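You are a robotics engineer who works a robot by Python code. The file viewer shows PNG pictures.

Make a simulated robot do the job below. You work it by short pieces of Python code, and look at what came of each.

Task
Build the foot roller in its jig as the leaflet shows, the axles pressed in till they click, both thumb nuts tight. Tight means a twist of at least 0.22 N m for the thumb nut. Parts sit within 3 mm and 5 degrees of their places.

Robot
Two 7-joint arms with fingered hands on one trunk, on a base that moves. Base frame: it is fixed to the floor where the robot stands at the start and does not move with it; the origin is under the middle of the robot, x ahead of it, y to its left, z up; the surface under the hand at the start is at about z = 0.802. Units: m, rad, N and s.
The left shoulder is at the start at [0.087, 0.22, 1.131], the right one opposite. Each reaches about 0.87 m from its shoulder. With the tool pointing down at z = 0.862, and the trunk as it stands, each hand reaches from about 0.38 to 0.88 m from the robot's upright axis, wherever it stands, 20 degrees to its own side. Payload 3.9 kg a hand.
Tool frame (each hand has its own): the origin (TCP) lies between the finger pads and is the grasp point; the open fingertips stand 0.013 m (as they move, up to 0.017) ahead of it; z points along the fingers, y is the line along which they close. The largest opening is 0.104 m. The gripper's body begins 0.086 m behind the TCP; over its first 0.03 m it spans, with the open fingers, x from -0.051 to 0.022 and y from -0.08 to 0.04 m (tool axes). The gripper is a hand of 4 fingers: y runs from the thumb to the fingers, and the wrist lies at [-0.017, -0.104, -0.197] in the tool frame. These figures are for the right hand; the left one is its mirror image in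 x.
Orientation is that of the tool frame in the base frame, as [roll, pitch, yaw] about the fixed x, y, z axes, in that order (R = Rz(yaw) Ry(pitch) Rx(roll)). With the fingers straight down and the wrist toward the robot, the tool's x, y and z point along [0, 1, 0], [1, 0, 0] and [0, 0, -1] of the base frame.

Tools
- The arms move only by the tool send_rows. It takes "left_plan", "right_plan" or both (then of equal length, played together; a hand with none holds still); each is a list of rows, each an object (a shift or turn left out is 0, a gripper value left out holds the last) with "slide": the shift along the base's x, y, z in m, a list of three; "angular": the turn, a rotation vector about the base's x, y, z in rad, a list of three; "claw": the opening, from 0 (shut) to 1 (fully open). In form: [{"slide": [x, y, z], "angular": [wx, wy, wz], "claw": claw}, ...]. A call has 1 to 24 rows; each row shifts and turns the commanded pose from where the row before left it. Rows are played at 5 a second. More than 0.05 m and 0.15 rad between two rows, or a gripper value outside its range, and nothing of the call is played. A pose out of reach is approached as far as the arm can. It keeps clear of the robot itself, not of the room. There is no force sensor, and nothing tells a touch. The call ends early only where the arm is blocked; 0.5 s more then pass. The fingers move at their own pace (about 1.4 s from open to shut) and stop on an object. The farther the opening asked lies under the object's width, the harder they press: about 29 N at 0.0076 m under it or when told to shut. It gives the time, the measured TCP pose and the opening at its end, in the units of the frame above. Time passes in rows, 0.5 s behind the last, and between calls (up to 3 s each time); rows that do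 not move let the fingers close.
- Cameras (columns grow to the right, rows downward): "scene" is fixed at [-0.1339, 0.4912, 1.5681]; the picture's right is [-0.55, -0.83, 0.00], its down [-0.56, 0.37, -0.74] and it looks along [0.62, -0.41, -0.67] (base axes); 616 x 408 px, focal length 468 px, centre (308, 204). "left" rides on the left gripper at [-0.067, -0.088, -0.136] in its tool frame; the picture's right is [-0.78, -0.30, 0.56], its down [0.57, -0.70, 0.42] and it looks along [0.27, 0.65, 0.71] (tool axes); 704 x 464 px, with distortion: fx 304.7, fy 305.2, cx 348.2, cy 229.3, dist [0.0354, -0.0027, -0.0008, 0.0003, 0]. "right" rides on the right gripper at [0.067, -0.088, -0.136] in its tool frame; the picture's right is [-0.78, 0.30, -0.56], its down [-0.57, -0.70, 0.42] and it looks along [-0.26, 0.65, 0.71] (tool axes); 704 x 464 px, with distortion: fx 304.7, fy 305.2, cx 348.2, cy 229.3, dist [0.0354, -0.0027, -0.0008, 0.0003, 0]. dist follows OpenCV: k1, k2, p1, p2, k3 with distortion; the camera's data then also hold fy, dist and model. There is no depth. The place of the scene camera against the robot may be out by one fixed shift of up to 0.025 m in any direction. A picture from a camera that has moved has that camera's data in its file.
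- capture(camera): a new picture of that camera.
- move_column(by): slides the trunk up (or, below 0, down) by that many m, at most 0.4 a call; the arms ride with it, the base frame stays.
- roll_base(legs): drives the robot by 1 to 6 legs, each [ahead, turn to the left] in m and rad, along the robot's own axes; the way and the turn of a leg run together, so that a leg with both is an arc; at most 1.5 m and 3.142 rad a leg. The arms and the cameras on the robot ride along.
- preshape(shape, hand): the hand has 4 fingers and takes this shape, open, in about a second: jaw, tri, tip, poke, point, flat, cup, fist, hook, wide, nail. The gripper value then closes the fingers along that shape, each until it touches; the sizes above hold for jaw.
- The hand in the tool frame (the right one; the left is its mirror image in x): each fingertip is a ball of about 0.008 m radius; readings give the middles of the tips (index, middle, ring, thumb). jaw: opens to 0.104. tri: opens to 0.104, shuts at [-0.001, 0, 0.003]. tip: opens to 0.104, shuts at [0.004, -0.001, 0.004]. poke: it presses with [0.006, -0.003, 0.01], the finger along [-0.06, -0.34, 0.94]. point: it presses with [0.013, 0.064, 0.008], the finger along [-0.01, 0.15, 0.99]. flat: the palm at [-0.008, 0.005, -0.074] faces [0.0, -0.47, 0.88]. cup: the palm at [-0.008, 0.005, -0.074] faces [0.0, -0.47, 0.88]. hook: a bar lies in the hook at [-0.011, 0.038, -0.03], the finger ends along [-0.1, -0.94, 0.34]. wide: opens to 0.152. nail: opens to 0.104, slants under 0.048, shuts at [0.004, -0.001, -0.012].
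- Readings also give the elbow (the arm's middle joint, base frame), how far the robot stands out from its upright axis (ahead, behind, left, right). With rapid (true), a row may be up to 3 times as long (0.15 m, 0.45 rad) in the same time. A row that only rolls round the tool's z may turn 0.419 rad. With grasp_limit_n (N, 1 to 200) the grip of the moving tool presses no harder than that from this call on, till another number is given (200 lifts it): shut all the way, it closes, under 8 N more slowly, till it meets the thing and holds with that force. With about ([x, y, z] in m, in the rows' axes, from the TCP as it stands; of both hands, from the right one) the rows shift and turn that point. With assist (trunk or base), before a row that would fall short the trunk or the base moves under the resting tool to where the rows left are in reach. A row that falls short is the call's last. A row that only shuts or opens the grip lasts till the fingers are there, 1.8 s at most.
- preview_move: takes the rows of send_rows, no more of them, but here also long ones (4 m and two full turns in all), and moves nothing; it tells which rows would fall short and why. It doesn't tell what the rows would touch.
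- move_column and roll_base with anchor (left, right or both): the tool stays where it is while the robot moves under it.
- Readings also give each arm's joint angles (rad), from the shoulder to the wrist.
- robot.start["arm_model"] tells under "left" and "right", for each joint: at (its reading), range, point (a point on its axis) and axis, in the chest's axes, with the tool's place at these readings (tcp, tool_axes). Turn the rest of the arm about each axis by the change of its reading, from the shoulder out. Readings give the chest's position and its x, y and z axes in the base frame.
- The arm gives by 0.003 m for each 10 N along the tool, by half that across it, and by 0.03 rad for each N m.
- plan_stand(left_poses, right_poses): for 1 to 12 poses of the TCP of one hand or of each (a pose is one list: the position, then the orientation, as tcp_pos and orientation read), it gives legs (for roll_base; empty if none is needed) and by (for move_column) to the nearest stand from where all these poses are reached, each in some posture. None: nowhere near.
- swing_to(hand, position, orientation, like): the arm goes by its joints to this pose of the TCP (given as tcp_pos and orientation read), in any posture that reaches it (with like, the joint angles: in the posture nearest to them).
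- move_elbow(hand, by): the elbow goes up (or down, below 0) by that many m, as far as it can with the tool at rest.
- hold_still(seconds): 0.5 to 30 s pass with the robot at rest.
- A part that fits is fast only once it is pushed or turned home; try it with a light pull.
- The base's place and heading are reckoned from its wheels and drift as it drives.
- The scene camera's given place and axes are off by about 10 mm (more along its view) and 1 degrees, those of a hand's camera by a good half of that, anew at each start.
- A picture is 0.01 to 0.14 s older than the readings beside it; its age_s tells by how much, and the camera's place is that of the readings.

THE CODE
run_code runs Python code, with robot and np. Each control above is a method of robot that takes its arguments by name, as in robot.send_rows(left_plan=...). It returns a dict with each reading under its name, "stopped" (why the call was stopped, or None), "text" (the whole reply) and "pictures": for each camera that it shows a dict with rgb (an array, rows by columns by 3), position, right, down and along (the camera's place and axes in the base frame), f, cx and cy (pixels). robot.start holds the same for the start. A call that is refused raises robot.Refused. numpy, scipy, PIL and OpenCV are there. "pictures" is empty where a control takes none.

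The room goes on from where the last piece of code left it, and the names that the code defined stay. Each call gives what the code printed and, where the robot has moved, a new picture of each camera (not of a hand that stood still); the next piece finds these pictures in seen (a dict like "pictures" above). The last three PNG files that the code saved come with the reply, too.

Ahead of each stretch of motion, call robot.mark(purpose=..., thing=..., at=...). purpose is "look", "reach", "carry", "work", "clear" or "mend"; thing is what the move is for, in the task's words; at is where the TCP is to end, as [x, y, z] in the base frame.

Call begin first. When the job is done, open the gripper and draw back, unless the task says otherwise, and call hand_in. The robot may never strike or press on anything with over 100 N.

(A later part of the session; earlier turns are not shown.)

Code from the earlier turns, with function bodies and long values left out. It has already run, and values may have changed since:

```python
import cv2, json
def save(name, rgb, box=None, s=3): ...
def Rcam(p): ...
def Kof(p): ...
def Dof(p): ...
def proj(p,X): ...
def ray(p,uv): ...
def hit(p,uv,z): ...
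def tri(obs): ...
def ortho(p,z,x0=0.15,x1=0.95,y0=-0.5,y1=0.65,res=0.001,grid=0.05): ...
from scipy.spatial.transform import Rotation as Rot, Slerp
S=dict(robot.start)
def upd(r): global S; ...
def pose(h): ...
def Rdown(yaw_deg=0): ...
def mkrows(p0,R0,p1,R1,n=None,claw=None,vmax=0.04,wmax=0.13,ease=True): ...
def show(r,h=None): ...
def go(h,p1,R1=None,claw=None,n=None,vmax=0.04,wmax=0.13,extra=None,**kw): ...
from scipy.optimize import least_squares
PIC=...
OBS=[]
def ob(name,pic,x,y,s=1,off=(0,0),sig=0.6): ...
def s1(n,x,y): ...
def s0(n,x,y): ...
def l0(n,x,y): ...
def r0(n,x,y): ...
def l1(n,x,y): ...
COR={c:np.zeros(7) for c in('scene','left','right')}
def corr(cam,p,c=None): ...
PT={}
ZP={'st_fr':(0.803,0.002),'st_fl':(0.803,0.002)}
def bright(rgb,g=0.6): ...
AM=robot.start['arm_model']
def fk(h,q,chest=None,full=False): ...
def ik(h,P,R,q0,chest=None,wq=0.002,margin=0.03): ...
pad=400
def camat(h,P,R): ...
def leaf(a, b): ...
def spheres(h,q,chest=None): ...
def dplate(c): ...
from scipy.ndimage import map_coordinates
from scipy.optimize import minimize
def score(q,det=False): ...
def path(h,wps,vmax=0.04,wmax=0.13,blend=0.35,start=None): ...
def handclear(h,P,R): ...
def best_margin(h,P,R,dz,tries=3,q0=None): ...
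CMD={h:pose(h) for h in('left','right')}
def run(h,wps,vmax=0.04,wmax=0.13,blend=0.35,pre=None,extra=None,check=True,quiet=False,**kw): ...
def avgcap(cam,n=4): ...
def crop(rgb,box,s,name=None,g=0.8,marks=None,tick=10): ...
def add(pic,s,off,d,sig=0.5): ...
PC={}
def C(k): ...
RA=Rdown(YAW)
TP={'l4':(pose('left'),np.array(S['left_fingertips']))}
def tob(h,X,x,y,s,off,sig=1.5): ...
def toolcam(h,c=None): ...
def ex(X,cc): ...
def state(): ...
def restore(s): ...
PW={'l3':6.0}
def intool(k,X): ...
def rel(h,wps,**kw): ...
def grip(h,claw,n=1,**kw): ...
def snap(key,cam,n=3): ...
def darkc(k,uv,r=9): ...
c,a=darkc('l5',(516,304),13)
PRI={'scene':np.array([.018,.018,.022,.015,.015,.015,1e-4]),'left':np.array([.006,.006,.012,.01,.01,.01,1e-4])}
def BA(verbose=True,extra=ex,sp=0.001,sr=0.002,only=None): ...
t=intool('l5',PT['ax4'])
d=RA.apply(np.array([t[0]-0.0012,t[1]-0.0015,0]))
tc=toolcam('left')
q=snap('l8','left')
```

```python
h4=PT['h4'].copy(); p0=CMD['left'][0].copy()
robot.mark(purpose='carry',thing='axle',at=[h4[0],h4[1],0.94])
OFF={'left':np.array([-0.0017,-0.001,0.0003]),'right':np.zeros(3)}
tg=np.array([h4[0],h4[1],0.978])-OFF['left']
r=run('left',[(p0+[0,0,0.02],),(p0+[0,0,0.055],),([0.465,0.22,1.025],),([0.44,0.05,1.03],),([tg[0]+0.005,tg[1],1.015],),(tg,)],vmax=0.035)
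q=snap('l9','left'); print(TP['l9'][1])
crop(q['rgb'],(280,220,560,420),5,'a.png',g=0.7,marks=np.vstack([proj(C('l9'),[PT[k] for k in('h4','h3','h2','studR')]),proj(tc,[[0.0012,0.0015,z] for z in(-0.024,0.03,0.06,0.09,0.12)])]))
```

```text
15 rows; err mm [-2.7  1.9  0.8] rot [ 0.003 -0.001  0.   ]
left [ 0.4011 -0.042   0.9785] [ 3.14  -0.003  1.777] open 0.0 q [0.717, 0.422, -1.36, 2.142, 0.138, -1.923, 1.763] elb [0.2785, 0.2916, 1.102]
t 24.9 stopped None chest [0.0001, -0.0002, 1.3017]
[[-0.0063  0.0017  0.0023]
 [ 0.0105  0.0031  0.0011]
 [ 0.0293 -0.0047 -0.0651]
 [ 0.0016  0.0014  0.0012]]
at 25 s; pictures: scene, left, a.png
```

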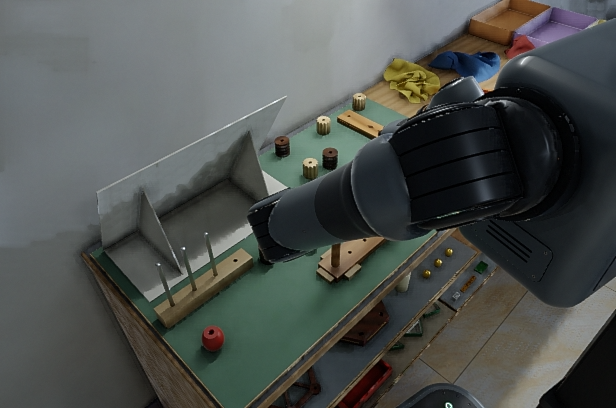

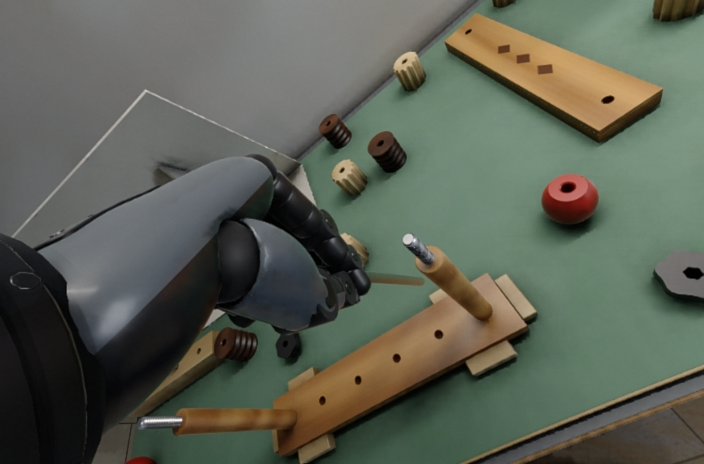

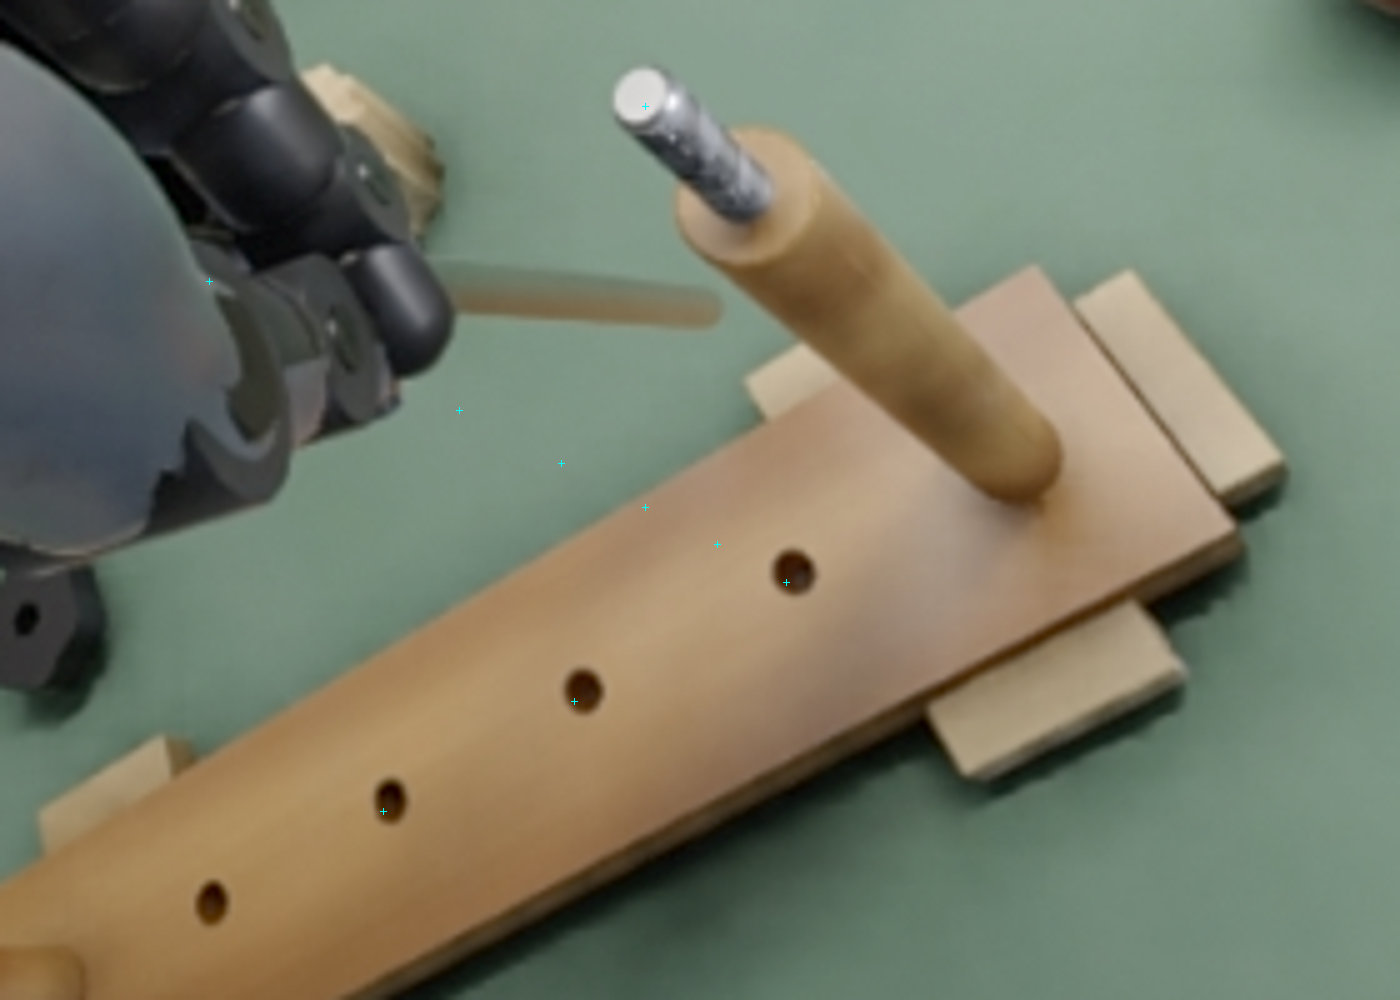

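```python
qr=snap('r9','right'); qs=snap('s9','scene'); q2=snap('l9b','left')
save('a.png',bright(qr['rgb'],0.7),s=2)
crop(q2['rgb'],(270,200,450,340),8,'b.png',g=0.5)
```

```text
at 25 s; pictures: a.png, b.png
```

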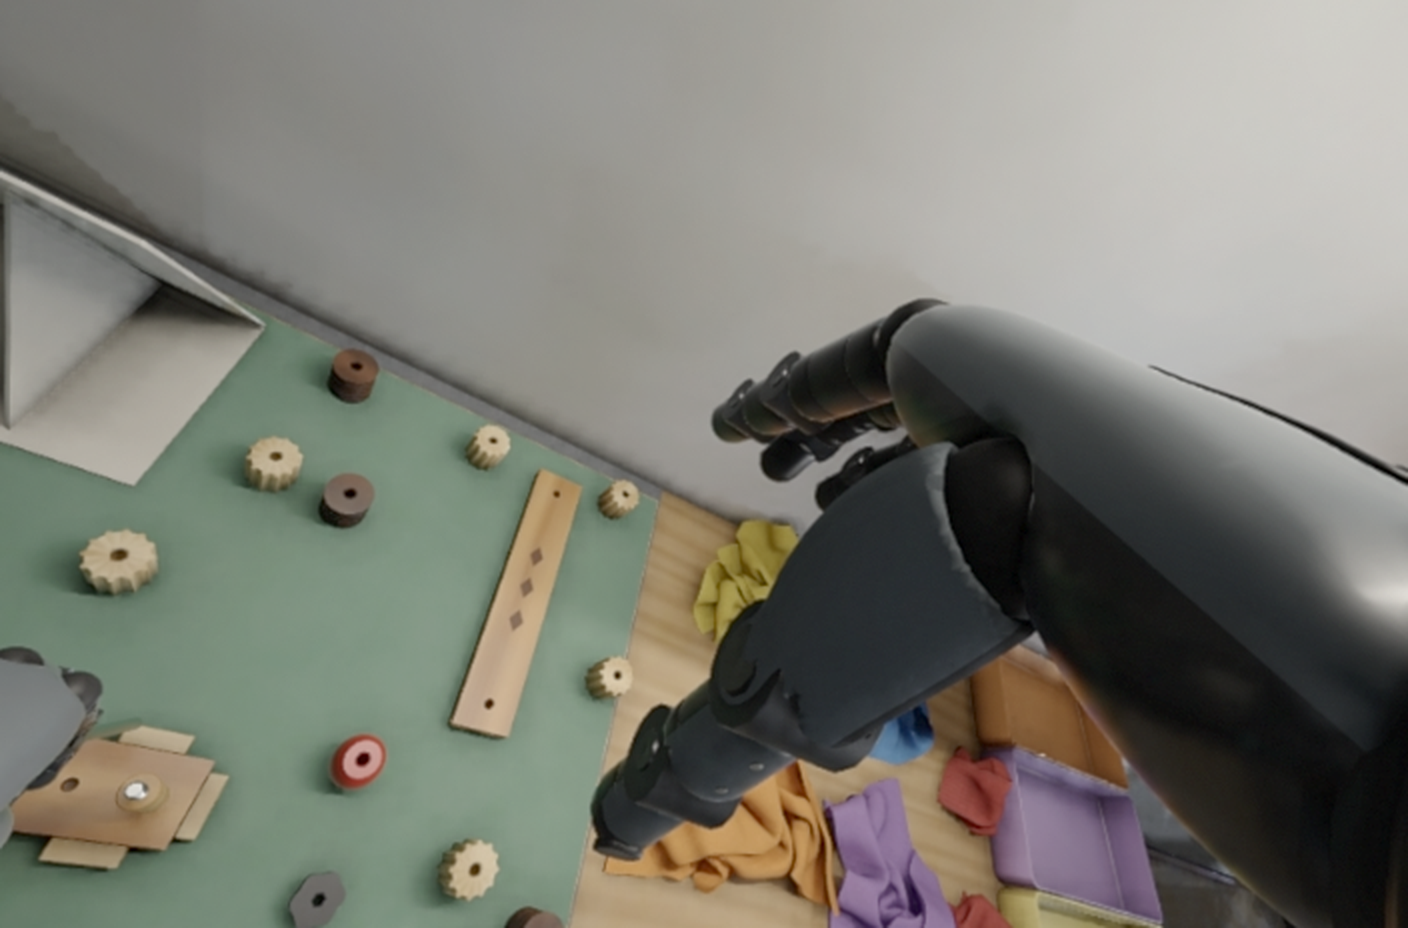

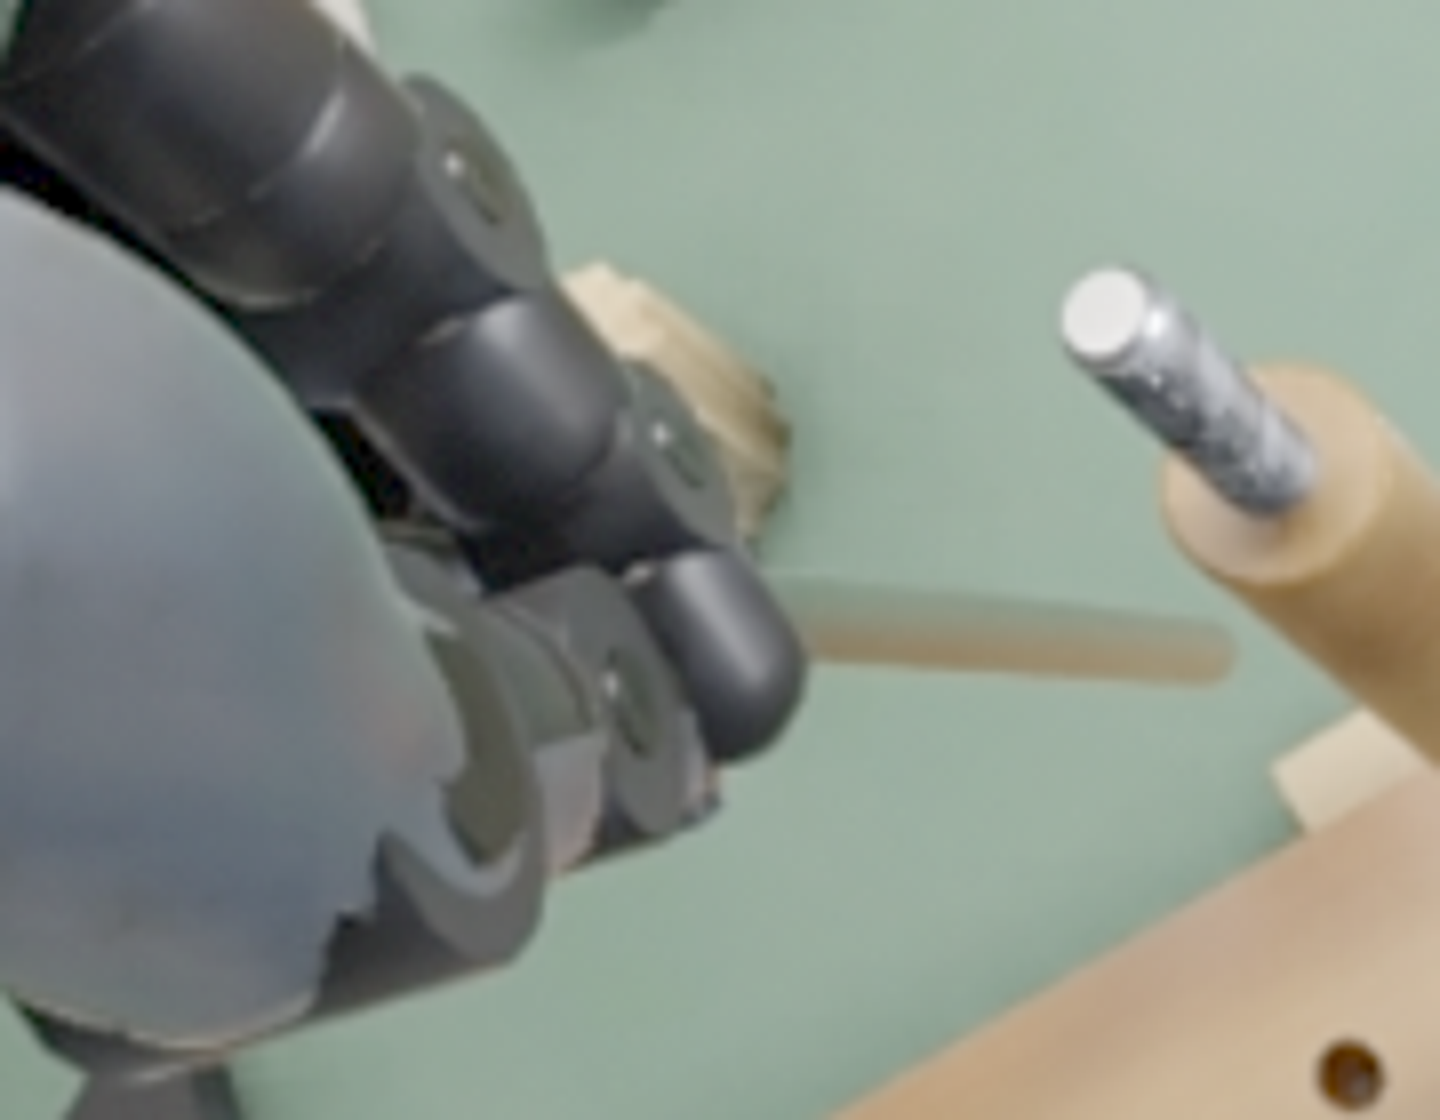

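```python
crop(qr['rgb'],(0,310,130,440),10,'a.png',g=0.8)
crop(q2['rgb'],(100,0,704,464),2,'b.png',g=0.8,marks=proj(C('l9b'),[PT[k] for k in PT]))
tipuv=np.array([270+1205/8,200+652/8])-0.44
for s in (0.24,0.25,0.26,0.27,0.28,0.29,0.30):
    X=C('l9b')['position']+ray(C('l9b'),tipuv)*s
    print(s,X,intool('l9b',X),(proj(C('r9'),X)[0]-[0,310]+.5)*10)
```

```text
0.24 [ 0.4221 -0.0685  0.9116] [-0.0269  0.0142  0.0675] [616.2849 727.4411]
0.25 [ 0.426  -0.0659  0.9028] [-0.0252  0.0186  0.0763] [633.1292 688.379 ]
0.26 [ 0.43   -0.0634  0.894 ] [-0.0235  0.023   0.0851] [649.2304 651.0062]
0.27 [ 0.434  -0.0608  0.8852] [-0.0218  0.0274  0.0939] [664.6366 615.2148]
0.28 [ 0.438  -0.0582  0.8764] [-0.0201  0.0318  0.1028] [679.3918 580.906 ]
0.29 [ 0.4419 -0.0556  0.8676] [-0.0184  0.0362  0.1116] [693.5363 547.9893]
0.3 [ 0.4459 -0.053   0.8588] [-0.0167  0.0406  0.1204] [707.1073 516.3811]
at 25 s; pictures: a.png, b.png
```

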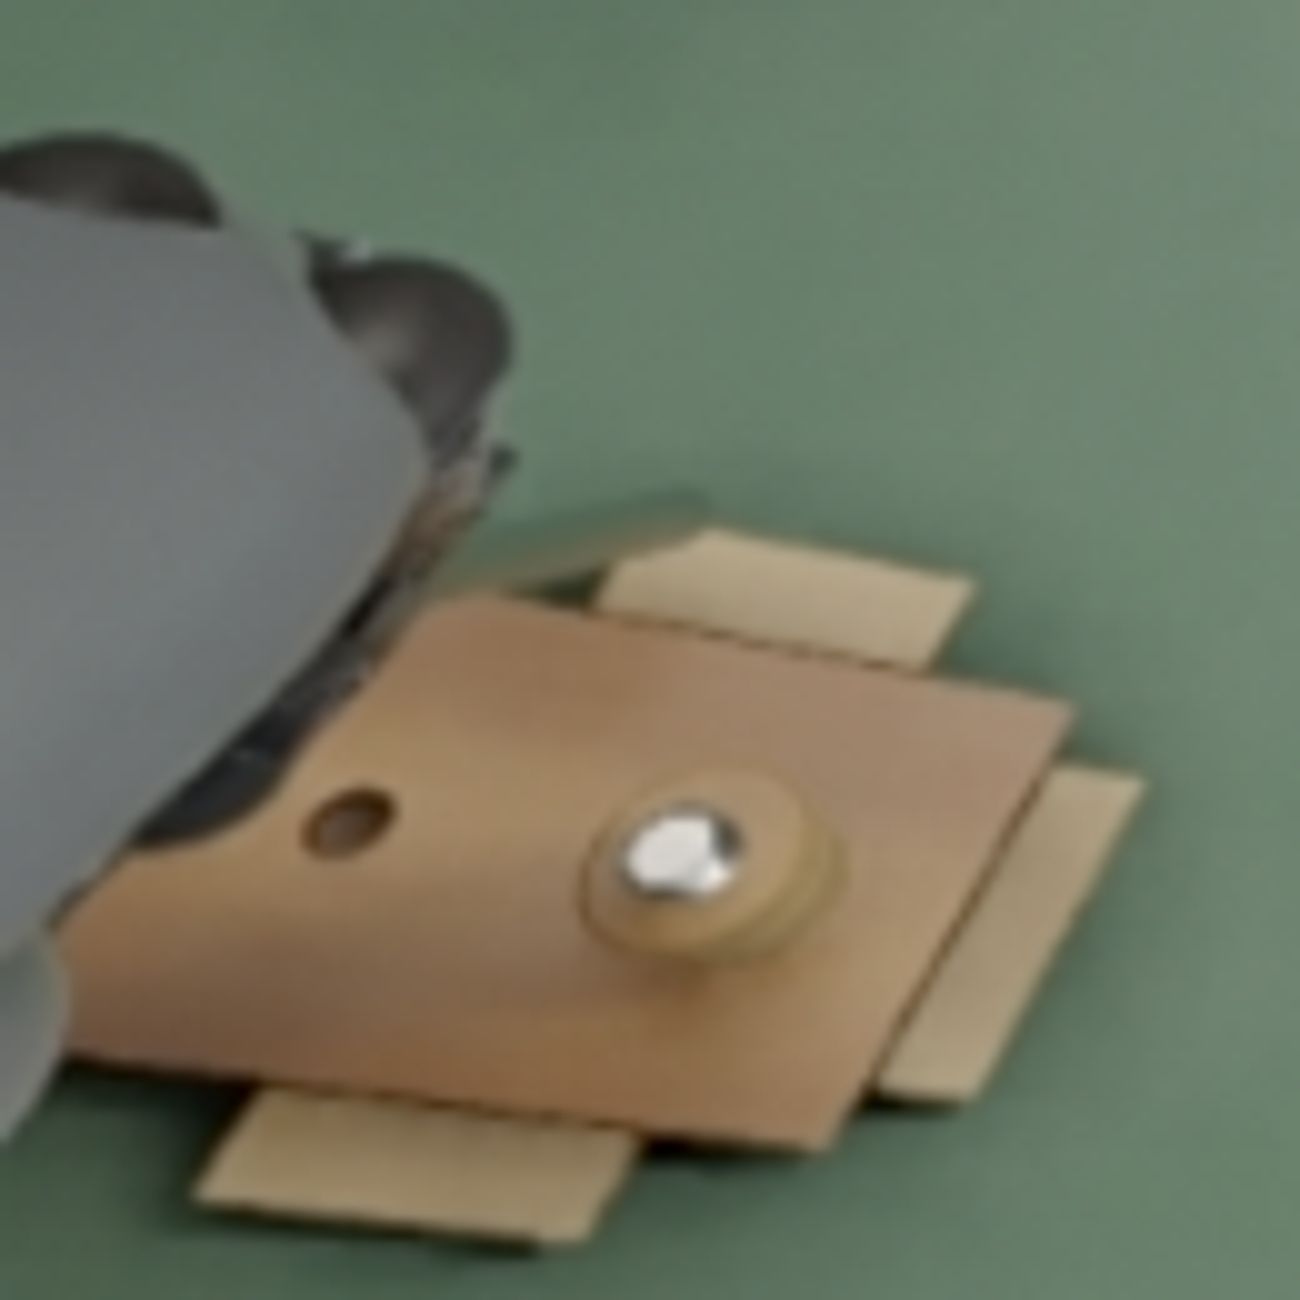

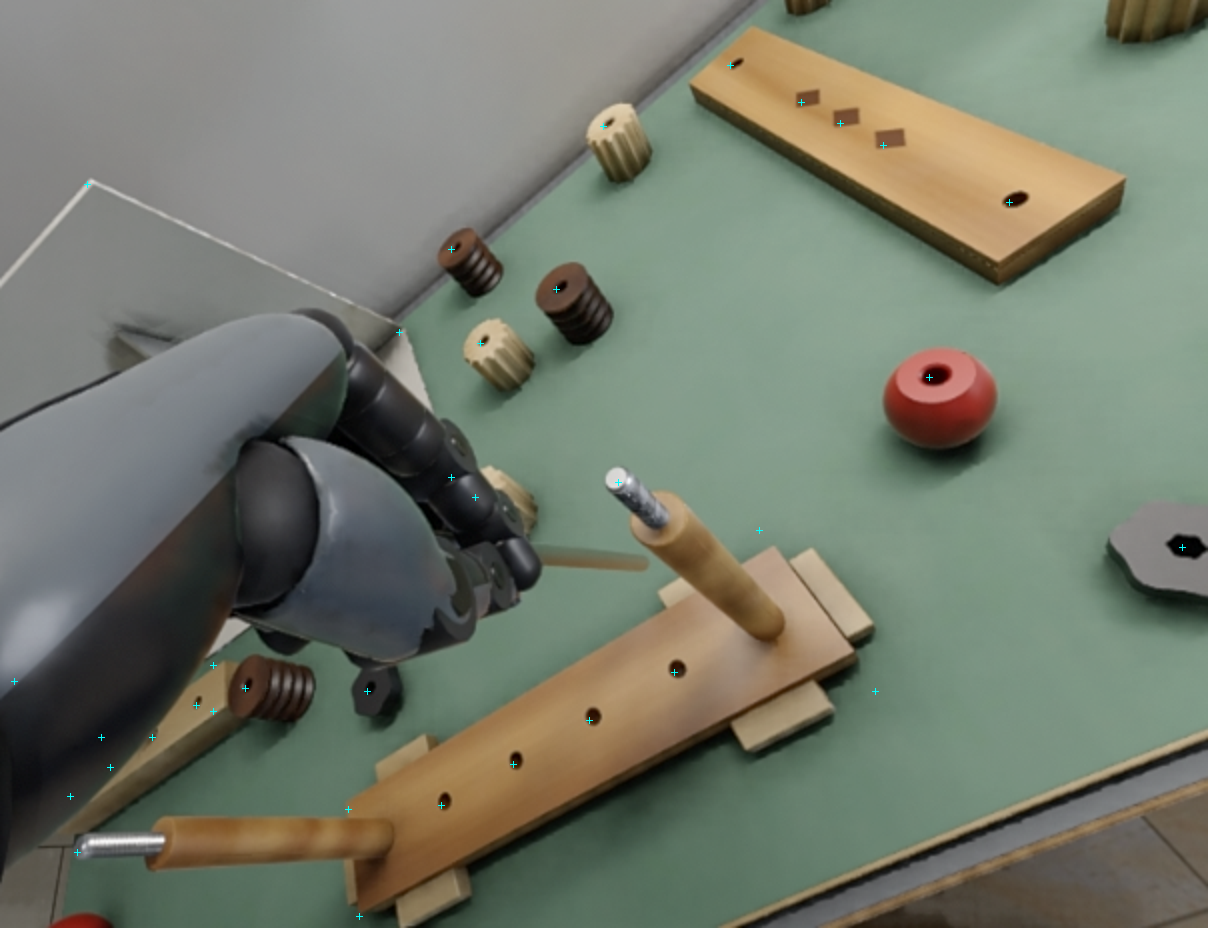

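```python
PIC['l9']=('left',dict(PIC['l9'][1],rgbf=(PIC['l9'][1]['rgbf']+PIC['l9b'][1]['rgbf'])/2))
def auto(k,names,r=9,shift=(0,0),sig=0.4,maxd=5):
    d={}
    for n in names:
        uv=proj(C(k),PT[n])[0]+shift
        try: c,a=darkc(k,uv,r)
        except Exception as e: print(n,'fail'); continue
        if np.linalg.norm(c-uv)<maxd: d[n]=c
        print(n,np.round(c,1),np.round(c-uv,1),round(a))
    add(k,1,(0,0),d,sig)
auto('l9',['h1','h2','h3','h4','dia1','dia2','dia3'],9,(2,-2))
auto('l9',['railN','rR'],11,(3,-1)); auto('l9',['nutR'],11,(2,0),0.8)
auto('l9',['railF','lB','lC','dD','dA','nutL'],4,(2,-1.5),0.7)
add('l9',8,(270,200),dict(studR=(1105,315)),0.5)
add('l9',5,(280,220),dict(bc_fr=(1036,265),bc_nr=(1235,520)),0.5)
add('l9',2,(100,0),dict(bc_nl=(361,912),studL=(82,846),st_tr=(92,180)),0.9)
for n in('bc_fr','bc_nr'): PT[n][2]=0.83
PC['r9']=PC['r2']
BA(only=['h','stud','bc','rail','nut','rR'])
PC['r9']=PC['r2']; print(PIC['r9'][1]['position'],PIC['r2'][1]['position'])
def px(x,y,s,off): return np.array([(x+0.5)/s-0.5+off[0],(y+0.5)/s-0.5+off[1]])
def plane(c,a,b): n=np.cross(ray(c,a),ray(c,b)); return n/np.linalg.norm(n)
la,lb=px(810,617,8,(270,200)),px(1205,652.5,8,(270,200)); ra,rb=px(495,567,10,(0,310)),px(697,511,10,(0,310))
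cl=C('l9'); cr=dict(C('r2'))
print('h4 in r9',(proj(cr,PT['h4'])[0]-[0,310]+.5)*10,(proj(cr,PT['studR'])[0]-[0,310]+.5)*10)
tip,e=tri([(cl,lb),(cr,rb)]); dr=np.cross(plane(cl,la,lb),plane(cr,ra,rb)); dr/=np.linalg.norm(dr); dr*=-np.sign(dr[2])
print(tip,e,dr); tt=intool('l9',tip); dt=intool('l9',tip+dr)-tt; print(tt,dt,[tt-dt*s for s in(0.12,0.15)])
```

```text
h1 [321.9 400.1] [-0.3 -0.3] 46
h2 [357.7 379.8] [-0.5 -0.1] 46
h3 [396.3 357.8] [-0.1  0. ] 54
h4 [438.3 334. ] [-0.4  0.1] 62
dia1 [503.4  48.9] [1.  0.2] 91
dia2 [522.5  58.3] [ 0.9 -1. ] 111
dia3 [544.5  69. ] [ 1.  -1.2] 128
railN [607.4  99.3] [ 0.4 -0.5] 75
rR [567.5 187.1] [ 0.1 -0.2] 130
nutR [693.  272.8] [ 0.3 -0.2] 186
railF [468.   31.2] [1.2 0.2] 19
lB [404.1  61. ] [ 0.6 -0. ] 15
lC [341.6 169.9] [-0.2  0.2] 17
dD [380.2 142.9] [0.4 0.3] 27
dA [328.  123.2] [0.6 0.2] 12
nutL [284.9 343.4] [-0.6 -0.4] 26
cost 32.6 164
scene [-0.0181 -0.007  -0.0131 -0.0229 -0.0171  0.0018] [0.0032 0.0031 0.0023 0.003  0.0032 0.0029]
left [-0.0027 -0.0023 -0.0091 -0.0023  0.0004 -0.0056] [0.0007 0.0007 0.0012 0.0029 0.0024 0.0023]
right [-0.0019 -0.0015 -0.0023 -0.0063 -0.0023 -0.0209] [0.0011 0.001  0.0015 0.0035 0.0035 0.0027]
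bc_fl [0.3824 0.1657 0.8275] [1.2 1.1 1.8]
bc_fr [ 0.4429 -0.107   0.8297] [1.2 1.  2.5]
bc_nl [0.3321 0.1553 0.829 ] [1.1 1.1 1.6]
bc_nr [ 0.3906 -0.1191  0.834 ] [1.1 1.  2.6]
h1 [0.3722 0.0947 0.8307] [1.  1.  1.5]
h2 [0.3822 0.0477 0.8305] [1.  1.  1.5]
h3 [0.3923 0.0008 0.8304] [1.  1.  1.6]
h4 [ 0.4023 -0.0463  0.8306] [1.  1.  1.6]
nutL [0.4439 0.1475 0.8304] [0.9 0.9 1.4]
nutR [ 0.396  -0.2246  0.8313] [1.3 1.3 2.5]
rR [ 0.4799 -0.1928  0.8536] [1.2 1.1 2. ]
railF [ 0.7922 -0.2129  0.8295] [2.  1.6 2.2]
railN [ 0.5634 -0.2643  0.8297] [1.6 1.4 2.2]
studL [0.363  0.1381 0.9872] [0.9 1.  1.3]
studR [ 0.4119 -0.0908  0.9879] [0.9 0.9 1.6]
[]
[ 0.4156 -0.128   1.448 ] [ 0.415  -0.1283  1.4484]
h4 in r9 [350.2617 822.4087] [673.6429 856.0023]
[ 0.4436 -0.0542  0.8626] [array([ 0.5, -0.5]), array([-0.6, -0. ])] [ 0.2535 -0.0842 -0.9637]
[-0.0182  0.0385  0.1167] [-0.1375  0.2282  0.9638] [array([-0.0017,  0.0111,  0.001 ]), array([ 0.0025,  0.0042, -0.0279])]
at 25 s; pictures: none, as the robot has not moved
```

```python
dt2=tt-np.array([0.001,0.010,-0.002]); dt2/=np.linalg.norm(dt2)
def align(a,b):
    a=a/np.linalg.norm(a);b=b/np.linalg.norm(b);w=np.cross(a,b);s=np.linalg.norm(w)
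    return Rot.from_rotvec(w/max(s,1e-12)*np.arctan2(s,a@b))
def truepose(k):
    c=C(k);t=toolcam(PIC[k][0]); R=Rcam(c)@Rcam(t).T
    return c['position']-R@t['position'],Rot.from_matrix(R)
Pt,Rt=truepose('l9'); Pc,Rc=CMD['left']; print(Pt-Pc,(Rt*Rc.inv()).as_rotvec())
dR=align(Rt.apply(dt2),np.array([0,0,-1.])); print(np.degrees(dR.magnitude()))
goal=PT['h4']+[0,0,0.009]
Pn=goal-(dR*Rt).apply(tt)-(Pt-Pc); print(Pn)
robot.mark(purpose='carry',thing='axle',at=Pn.tolist())
rows,poses=path('left',[(Pn,dR*Rc)],vmax=0.012,wmax=0.06)
print(len(rows),[np.round(p+R.apply(tt),3) for p,R in poses]); print(robot.preview_move(left_plan=rows)['text'])
```

```text
[-0.0018 -0.0008  0.0015] [ 0.0041 -0.0021 -0.0009]
16.158297359580644
[ 0.3944 -0.0485  0.9619]
6 [array([ 0.445, -0.054,  0.861]), array([ 0.441, -0.053,  0.858]), array([ 0.433, -0.052,  0.853]), array([ 0.425, -0.05 ,  0.848]), array([ 0.416, -0.048,  0.844]), array([ 0.408, -0.047,  0.84 ]), array([ 0.404, -0.046,  0.838])]
every row is in reach
left fingertips at the last pose, as now bent (base frame): [[0.394, -0.054, 0.96], [0.393, -0.036, 0.963], [0.399, -0.027, 1.031], [0.393, -0.047, 0.962]]
at 25 s; pictures: scene
```

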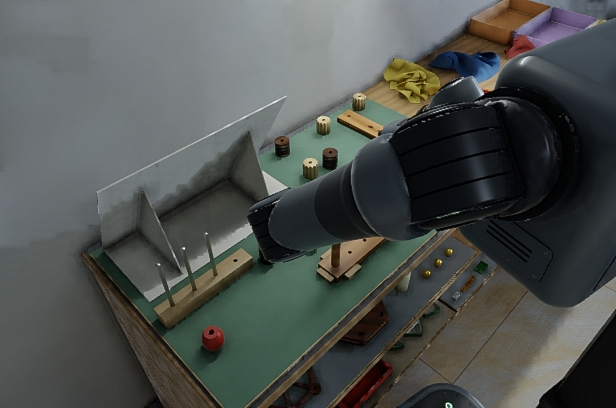

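```python
maskR=np.zeros((464,704),np.uint8)
cv2.fillPoly(maskR,[np.array([(704,230),(575,180),(470,148),(440,155),(356,205),(356,222),(380,240),(400,258),(385,300),(360,320),(325,352),(296,400),(298,430),(322,432),(335,412),(420,385),(520,315),(620,430),(660,464),(704,464)])],1)
fr_=np.zeros((464+2*pad,704+2*pad),np.uint8); fr_[pad:-pad,pad:-pad]=1-maskR
sdfR=cv2.distanceTransform(fr_,cv2.DIST_L2,5)-cv2.distanceTransform(1-fr_,cv2.DIST_L2,5)
rgR=np.array(AM['right']['range']); qr0=np.array(S['right_joint angles'])
TG=np.array([PT['h%d'%i]+[0,0,dz] for i in(1,2,3,4) for dz in(0,0.135)])
LC=np.array([[0.35,-0.14,1.07],[0.33,-0.12,1.10],[0.40,-0.06,1.0],[0.33,-0.07,1.17],[0.30,-0.12,1.2]])
def scoreR(q,det=False):
    c,r,P,R=spheres('right',q)
    cam=camat('right',P,R); uv=proj(cam,TG)
    s=map_coordinates(sdfR,[np.clip(uv[:,1]+pad,0,1263),np.clip(uv[:,0]+pad,0,1503)],order=1)
    low=(c[:,2]-r).min(); dl=(np.linalg.norm(c[:,None]-LC[None],axis=2)-r[:,None]).min()-0.05
    dp=(np.linalg.norm(c[:,:2]-PT['studR'][:2],axis=1)-r).min(); body=(c[:18+3,0]-r[:21]).min()
    d=PT['h4']-cam['position']; lr=np.array([0.073,0.085,-0.26]); ang=np.degrees(np.arccos(d@lr/np.linalg.norm(d)/np.linalg.norm(lr)))
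    dpst=PT['studR']-cam['position']; az=np.degrees(np.arctan2(d[1],d[0])-np.arctan2(dpst[1],dpst[0]))
    cost=np.mean(np.minimum(np.maximum(0,25-s),300))/10+np.log(np.linalg.norm(d))-np.log(np.sin(np.radians(ang)))+100*max(0,0.93-low)+100*max(0,0.06-dl)+100*max(0,0.07-dp)+0.5*max(0,5.5-abs(az))+50*max(0,0.22-body)
    cost+=20*np.sum(np.maximum(0,rgR[:,0]+0.25-q)+np.maximum(0,q-rgR[:,1]+0.25))+0.02*np.sum((q-qr0)**2)+1.0*(Rot.from_matrix(R)*RA.inv()).magnitude()**2*0.3
    if det: return dict(low=low,dl=dl,dp=dp,vis=s.min(),ang=ang,az=az,P=P,rpy=Rot.from_matrix(R).as_euler('xyz'),cam=cam['position'],turn=(Rot.from_matrix(R)*RA.inv()).magnitude())
    return cost
res=[]
for P,yaw,roll in[([0.42,-0.28,0.98],30,20),([0.45,-0.25,0.98],50,10),([0.55,-0.25,1.0],40,45),([0.40,-0.3,1.0],10,35),([0.6,-0.22,1.0],20,50)]:
    R=Rot.from_euler('x',roll,degrees=True)*Rdown(yaw)
    q0,e=ik('right',np.array(P),R,qr0,margin=0.25)
    s=minimize(scoreR,q0,method='Nelder-Mead',options=dict(maxfev=1500,initial_simplex=np.vstack([q0,q0+0.15*np.eye(7)])))
    res.append((s.fun,s.x))
res.sort(key=lambda t:t[0])
for f,q in res: print(round(f,2),np.round(q,2),{k:np.round(v,3).tolist() for k,v in scoreR(q,True).items()})
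```

```text
0.11 [ 1.62  1.73 -2.31  1.96 -2.54 -0.43 -2.12] {'low': 0.93, 'dl': 0.091, 'dp': 0.137, 'vis': 25.006000518798828, 'ang': 27.7, 'az': 5.5, 'P': [0.444, -0.267, 0.978], 'rpy': [2.744, -0.227, 2.253], 'cam': [0.309, -0.315, 1.084], 'turn': 0.624}
0.14 [-0.14  1.84 -0.45  2.17 -2.59 -0.17 -2.12] {'low': 0.938, 'dl': 0.06, 'dp': 0.101, 'vis': 25.0, 'ang': 23.238, 'az': 7.605, 'P': [0.413, -0.24, 0.983], 'rpy': [2.743, -0.164, 2.185], 'cam': [0.272, -0.274, 1.085], 'turn': 0.568}
0.17 [-0.73  2.03  0.02  2.   -2.61 -0.46 -1.86] {'low': 0.93, 'dl': 0.1, 'dp': 0.147, 'vis': 54.555999755859375, 'ang': 28.077, 'az': 5.501, 'P': [0.388, -0.293, 0.978], 'rpy': [2.84, -0.354, 2.155], 'cam': [0.267, -0.338, 1.1], 'turn': 0.562}
0.38 [ 1.45  1.96 -2.12  2.06 -2.59 -0.72 -2.3 ] {'low': 0.993, 'dl': 0.06, 'dp': 0.108, 'vis': 47.066001892089844, 'ang': 27.534, 'az': 5.5, 'P': [0.417, -0.258, 1.052], 'rpy': [2.435, -0.103, 2.451], 'cam': [0.267, -0.337, 1.106], 'turn': 0.946}
14.42 [ 0.51  1.23 -0.91  1.84 -1.6   0.45 -2.75] {'low': 0.933, 'dl': -0.008, 'dp': 0.009, 'vis': -63.2859992980957, 'ang': 16.87, 'az': 5.5, 'P': [0.494, -0.097, 0.972], 'rpy': [3.138, -0.596, 1.827], 'cam': [0.413, -0.139, 1.125], 'turn': 0.598}
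at 25 s; pictures: none, as the robot has not moved
```

```python
def scoreR2(q):
    d=scoreR(q,True); return scoreR(q)+0.05*max(0,55-d['ang'])
res=[]
for P,yaw,roll,pit in[([0.6,-0.2,1.0],45,45,0),([0.6,-0.22,0.98],70,30,0),([0.62,-0.25,1.0],0,70,0),([0.55,-0.25,1.0],-30,70,20),([0.6,-0.3,1.0],-90,60,40),([0.6,-0.15,1.0],90,10,0)]:
    R=Rot.from_euler('y',pit,degrees=True)*Rot.from_euler('x',roll,degrees=True)*Rdown(yaw)
    q0,e=ik('right',np.array(P),R,qr0,margin=0.25)
    s=minimize(scoreR2,q0,method='Nelder-Mead',options=dict(maxfev=1500,initial_simplex=np.vstack([q0,q0+0.15*np.eye(7)])))
    res.append((s.fun,s.x))
res.sort(key=lambda t:t[0])
for f,q in res: print(round(f,2),np.round(q,2),{k:np.round(v,3).tolist() for k,v in scoreR(q,True).items()})
```

```text
-0.27 [ 1.05  0.55 -0.82  0.92 -1.83  1.76 -2.22] {'low': 0.932, 'dl': 0.06, 'dp': 0.078, 'vis': 25.003000259399414, 'ang': 55.0, 'az': -10.887, 'P': [0.556, -0.076, 1.001], 'rpy': [-2.183, 0.019, 1.105], 'cam': [0.643, -0.038, 1.151], 'turn': 1.161}
-0.25 [ 1.66  0.6  -1.97  0.98 -0.97  1.42 -2.22] {'low': 0.956, 'dl': 0.064, 'dp': 0.07, 'vis': 25.006000518798828, 'ang': 55.0, 'az': -11.126, 'P': [0.548, -0.064, 1.023], 'rpy': [-2.294, 0.188, 1.194], 'cam': [0.625, 0.011, 1.165], 'turn': 1.078}
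0.13 [ 1.05  0.84 -1.03  1.23 -1.59  1.46 -2.22] {'low': 0.94, 'dl': 0.06, 'dp': 0.073, 'vis': 25.0, 'ang': 46.712, 'az': 346.992, 'P': [0.55, -0.097, 1.01], 'rpy': [-2.33, -0.158, 1.171], 'cam': [0.602, -0.071, 1.178], 'turn': 0.975}
0.82 [ 1.67  0.7  -2.32  1.07 -2.61 -1.02 -2.01] {'low': 0.934, 'dl': 0.104, 'dp': 0.135, 'vis': 28.589000701904297, 'ang': 40.934, 'az': -5.5, 'P': [0.591, -0.094, 0.974], 'rpy': [2.754, -0.058, 3.103], 'cam': [0.522, -0.226, 1.071], 'turn': 1.363}
0.92 [ 1.69  0.74 -2.32  1.17 -2.6  -0.92 -1.95] {'low': 0.93, 'dl': 0.086, 'dp': 0.118, 'vis': 25.0, 'ang': 37.899, 'az': -5.501, 'P': [0.583, -0.093, 0.972], 'rpy': [2.772, -0.117, 2.999], 'cam': [0.506, -0.216, 1.075], 'turn': 1.254}
2.59 [ 1.13  1.63 -2.19  1.46 -2.26 -1.2  -1.43] {'low': 0.93, 'dl': 0.17, 'dp': 0.262, 'vis': 25.665000915527344, 'ang': 39.314, 'az': 2.835, 'P': [0.422, -0.374, 0.994], 'rpy': [2.649, -1.149, 1.953], 'cam': [0.305, -0.467, 1.09], 'turn': 1.209}
at 25 s; pictures: none, as the robot has not moved
```

```python
tc=toolcam('left')
rayT=(tt-tc['position']); rayT/=np.linalg.norm(rayT); rw=(dR*Rt).apply(rayT); print(rw)
goal=PT['h4']-rw*(0.010/-rw[2])
Pn=goal-(dR*Rt).apply(tt)-(Pt-Pc)
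r=run('left',[(Pn,dR*Rc)],vmax=0.012,wmax=0.06)
q=snap('l10','left',5); print(TP['l10'][1])
crop(q['rgb'],(370,240,470,320),14,'a.png',g=0.7,marks=np.vstack([proj(C('l10'),[PT['h4']]),proj(tc,[tt])]))
```

```text
[ 0.1577  0.3523 -0.9225]
6 rows; err mm [-1.1 -0.2  0.6] rot [ 0.002 -0.001 -0.002]
left [ 0.3915 -0.0525  0.9635] [-2.905 -0.154  1.757] open 0.0 q [0.766, 0.325, -1.269, 2.016, 0.445, -2.007, 1.695] elb [0.2927, 0.2613, 1.1075]
t 26.6 stopped None chest [0.0001, -0.0005, 1.3017]
[[-0.0063  0.0017  0.0023]
 [ 0.0105  0.0031  0.0011]
 [ 0.0293 -0.0047 -0.0651]
 [ 0.0016  0.0014  0.0012]]
at 27 s; pictures: scene, left, a.png
```

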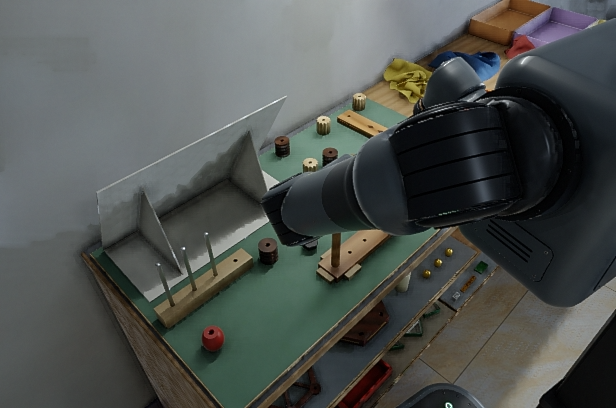

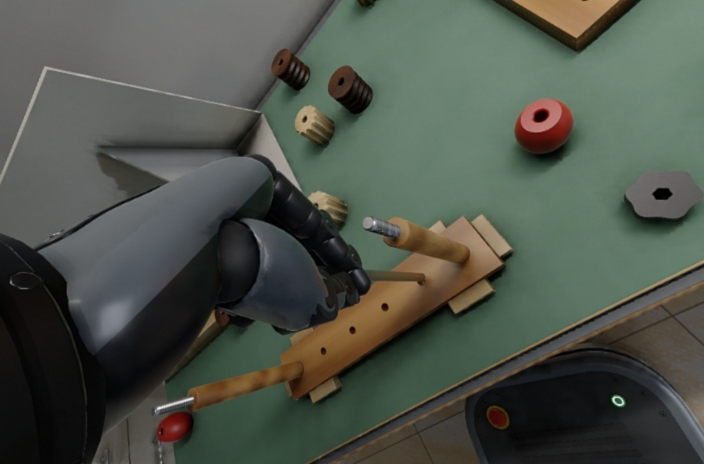

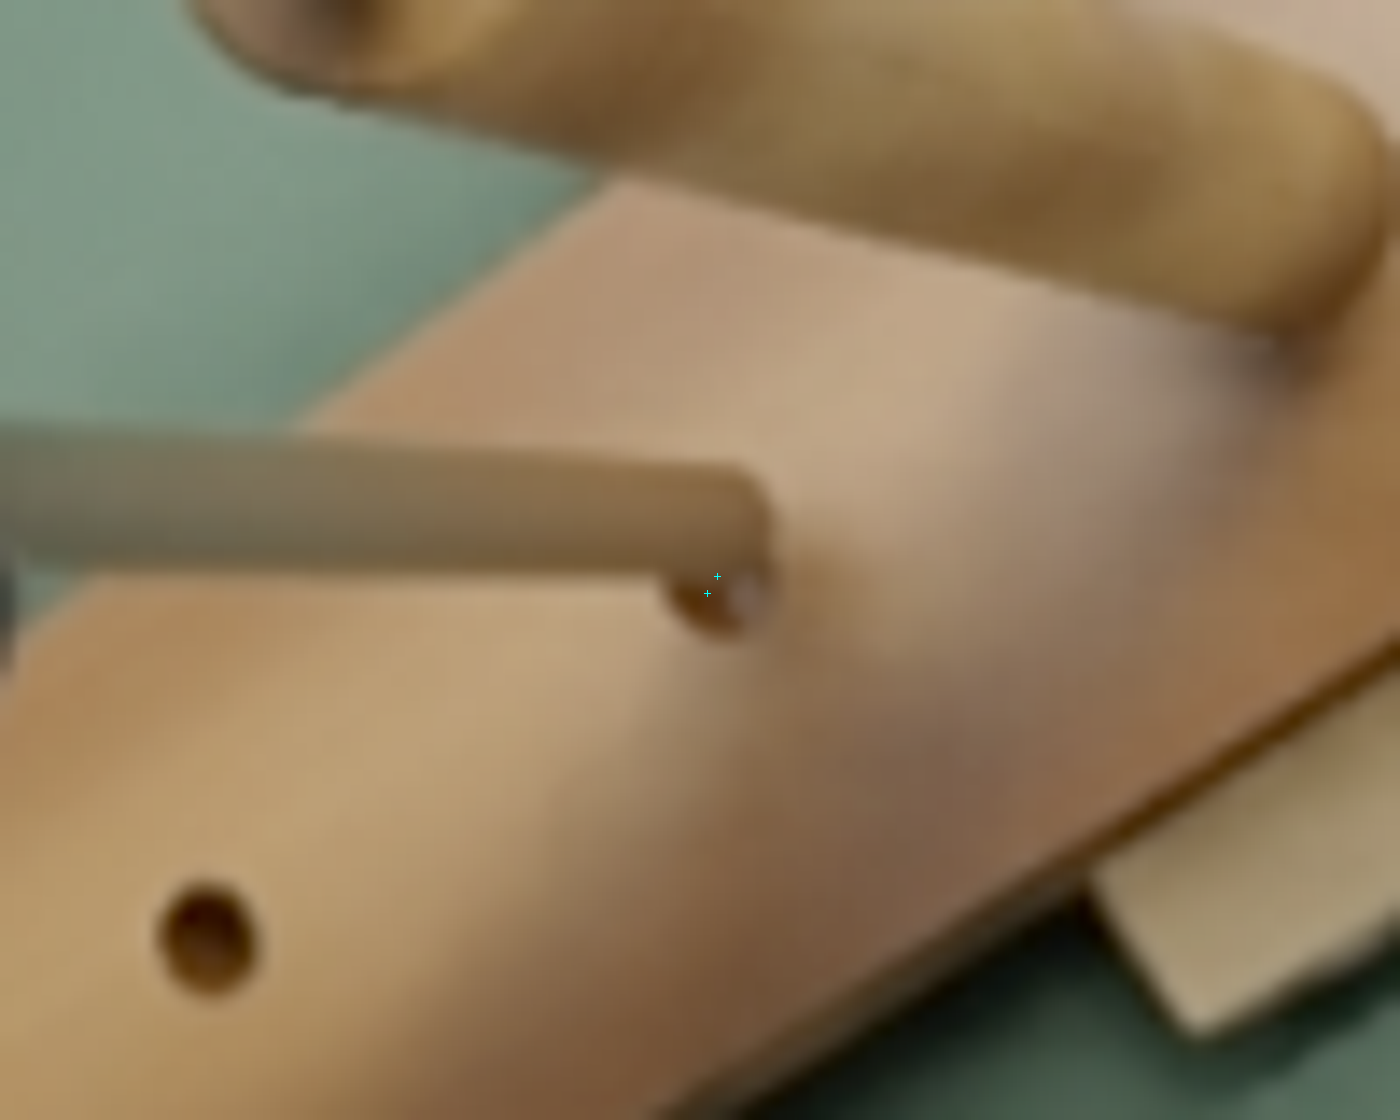

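```python
q=snap('l10b','left',5)
auto('l10',['h1','h2','h3'],8); auto('l10',['rR','nutR'],11,sig=0.7); auto('l10',['lC','dD','dA'],4,sig=0.7)
def fitpic(k,sp=0.0015,sr=0.003):
    os_=[o for o in OBS if o[1]==k]; X=np.array([PT[o[0]] for o in os_]);uv=np.array([o[2] for o in os_]);sg=np.array([o[3] for o in os_])[:,None]
    base=corr(*PIC[k])
    f=lambda c:np.concatenate([((proj(corr(None,base,np.append(c,0)),X)-uv)/sg).ravel(),c/np.array([sp]*3+[sr]*3)])
    s=least_squares(f,np.zeros(6),x_scale=0.001,loss='soft_l1',f_scale=2); PC[k]=s.x
    print('fit',k,np.round(s.x*1000,1),'res',np.round((proj(C(k),X)-uv).ravel(),1))
fitpic('l10')
crop(q['rgb'],(390,260,440,300),28,'a.png',g=0.8,marks=np.vstack([proj(C('l10'),[PT['h4']])]))
print(np.abs(q['rgbf']/q['rgbf'].mean()-PIC['l10'][1]['rgbf']/PIC['l10'][1]['rgbf'].mean())[265:290,375:430].mean())
```

```text
h1 [323.  350.7] [ 0.6 -1.1] 33
h2 [352.  329.8] [ 0.6 -1.1] 37
h3 [384.4 306.6] [ 0.7 -1.1] 45
rR [540.5 115.2] [ 1.8 -1.7] 167
nutR [661.9 193.5] [ 2.3 -1.1] 184
lC [304.3 118.9] [ 0.6 -0.9] 22
dD [340.7  81.4] [ 1.3 -1.2] 33
dA [280.7  61.8] [ 1.2 -1.1] 14
fit l10 [-0.4  0.9  0.3 -0.9 -1.4 -1.6] res [-0.  -0.   0.1  0.   0.1  0.1 -0.1  0.2 -0.1 -0.2  0.3 -0.2 -0.3 -0.1 -0.2 -0.1]
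0.0050385953
at 27 s; pictures: a.png
```

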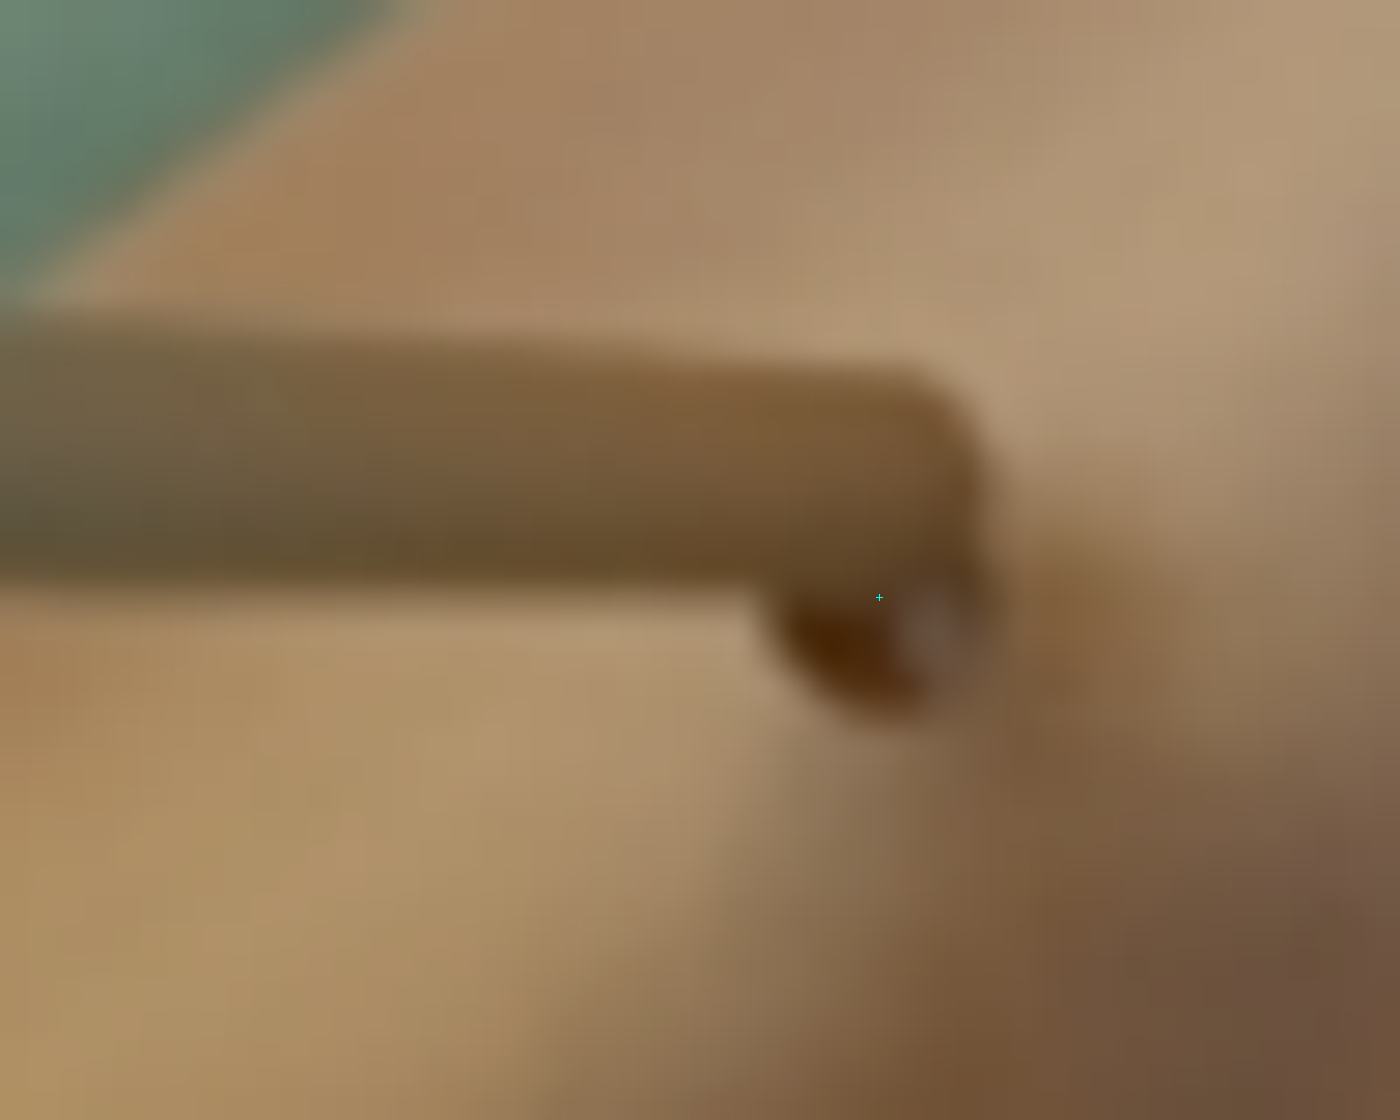

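```python
def onray(k,uv,target,ztip,zgoal):
    """hand shift that puts a held point (seen at uv, at height ztip) on the sight line to target, at height zgoal"""
    c=C(k); d=ray(c,uv); T=hit(c,uv,ztip); G=np.array(target)+d*(zgoal-target[2])/d[2]
    return G-T,d
Pt,Rt=truepose('l10'); zt=(Pt+Rt.apply(tt))[2]; print('tip z',zt,PT['h4'])
dl,dv=onray('l10',px(868,477,28,(390,260)),PT['h4'],zt,PT['h4'][2]+0.006); print(dl,dv)
r=rel('left',[(dl,)])
q=snap('l11','left',5); print(TP['l11'][1])
auto('l11',['h1','h2','h3'],8); auto('l11',['rR','nutR'],11,sig=0.7); auto('l11',['lC','dD','dA'],4,sig=0.7); fitpic('l11')
crop(q['rgb'],(390,260,440,300),28,'a.png',g=0.8,marks=np.vstack([proj(C('l11'),[PT['h4']])]))
```

```text
tip z 0.8413596520161967 [ 0.4023 -0.0463  0.8306]
[-0.003   0.003  -0.0048] [ 0.1719  0.3456 -0.9225]
1 rows; err mm [-1.1 -0.2  0.8] rot [ 0.002 -0.    -0.001]
left [ 0.3885 -0.0495  0.9589] [-2.904 -0.154  1.758] open 0.0 q [0.754, 0.335, -1.279, 2.025, 0.436, -2.0, 1.698] elb [0.2912, 0.2652, 1.1036]
t 27.4 stopped None chest [0.0023, -0.0008, 1.303]
[[-0.0063  0.0017  0.0023]
 [ 0.0107  0.0019  0.001 ]
 [ 0.0293 -0.0047 -0.0651]
 [ 0.0003  0.0002  0.0017]]
h1 [321.3 347.5] [-0.2  0.1] 35
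h2 [350.8 326.2] [-0.3  0.1] 39
h3 [383.6 302.6] [-0.2  0.2] 46
rR [542.4 106.1] [-0.5  1.2] 173
nutR [666.7 184.9] [-1.5  1.6] 196
lC [302.8 113.2] [0.2 0.5] 22
dD [339.4  75. ] [0.6 0.8] 36
dA [278.6  56. ] [0.5 0.5] 16
fit l11 [-0.  -0.3 -0.8  0.2  0.2 -1.9] res [ 0.  -0.1  0.1  0.  -0.1  0.1 -0.   0.1  0.1 -0.2  0.1 -0.  -0.3 -0.1 -0.1  0. ]
at 27 s; pictures: scene, left, a.png
```

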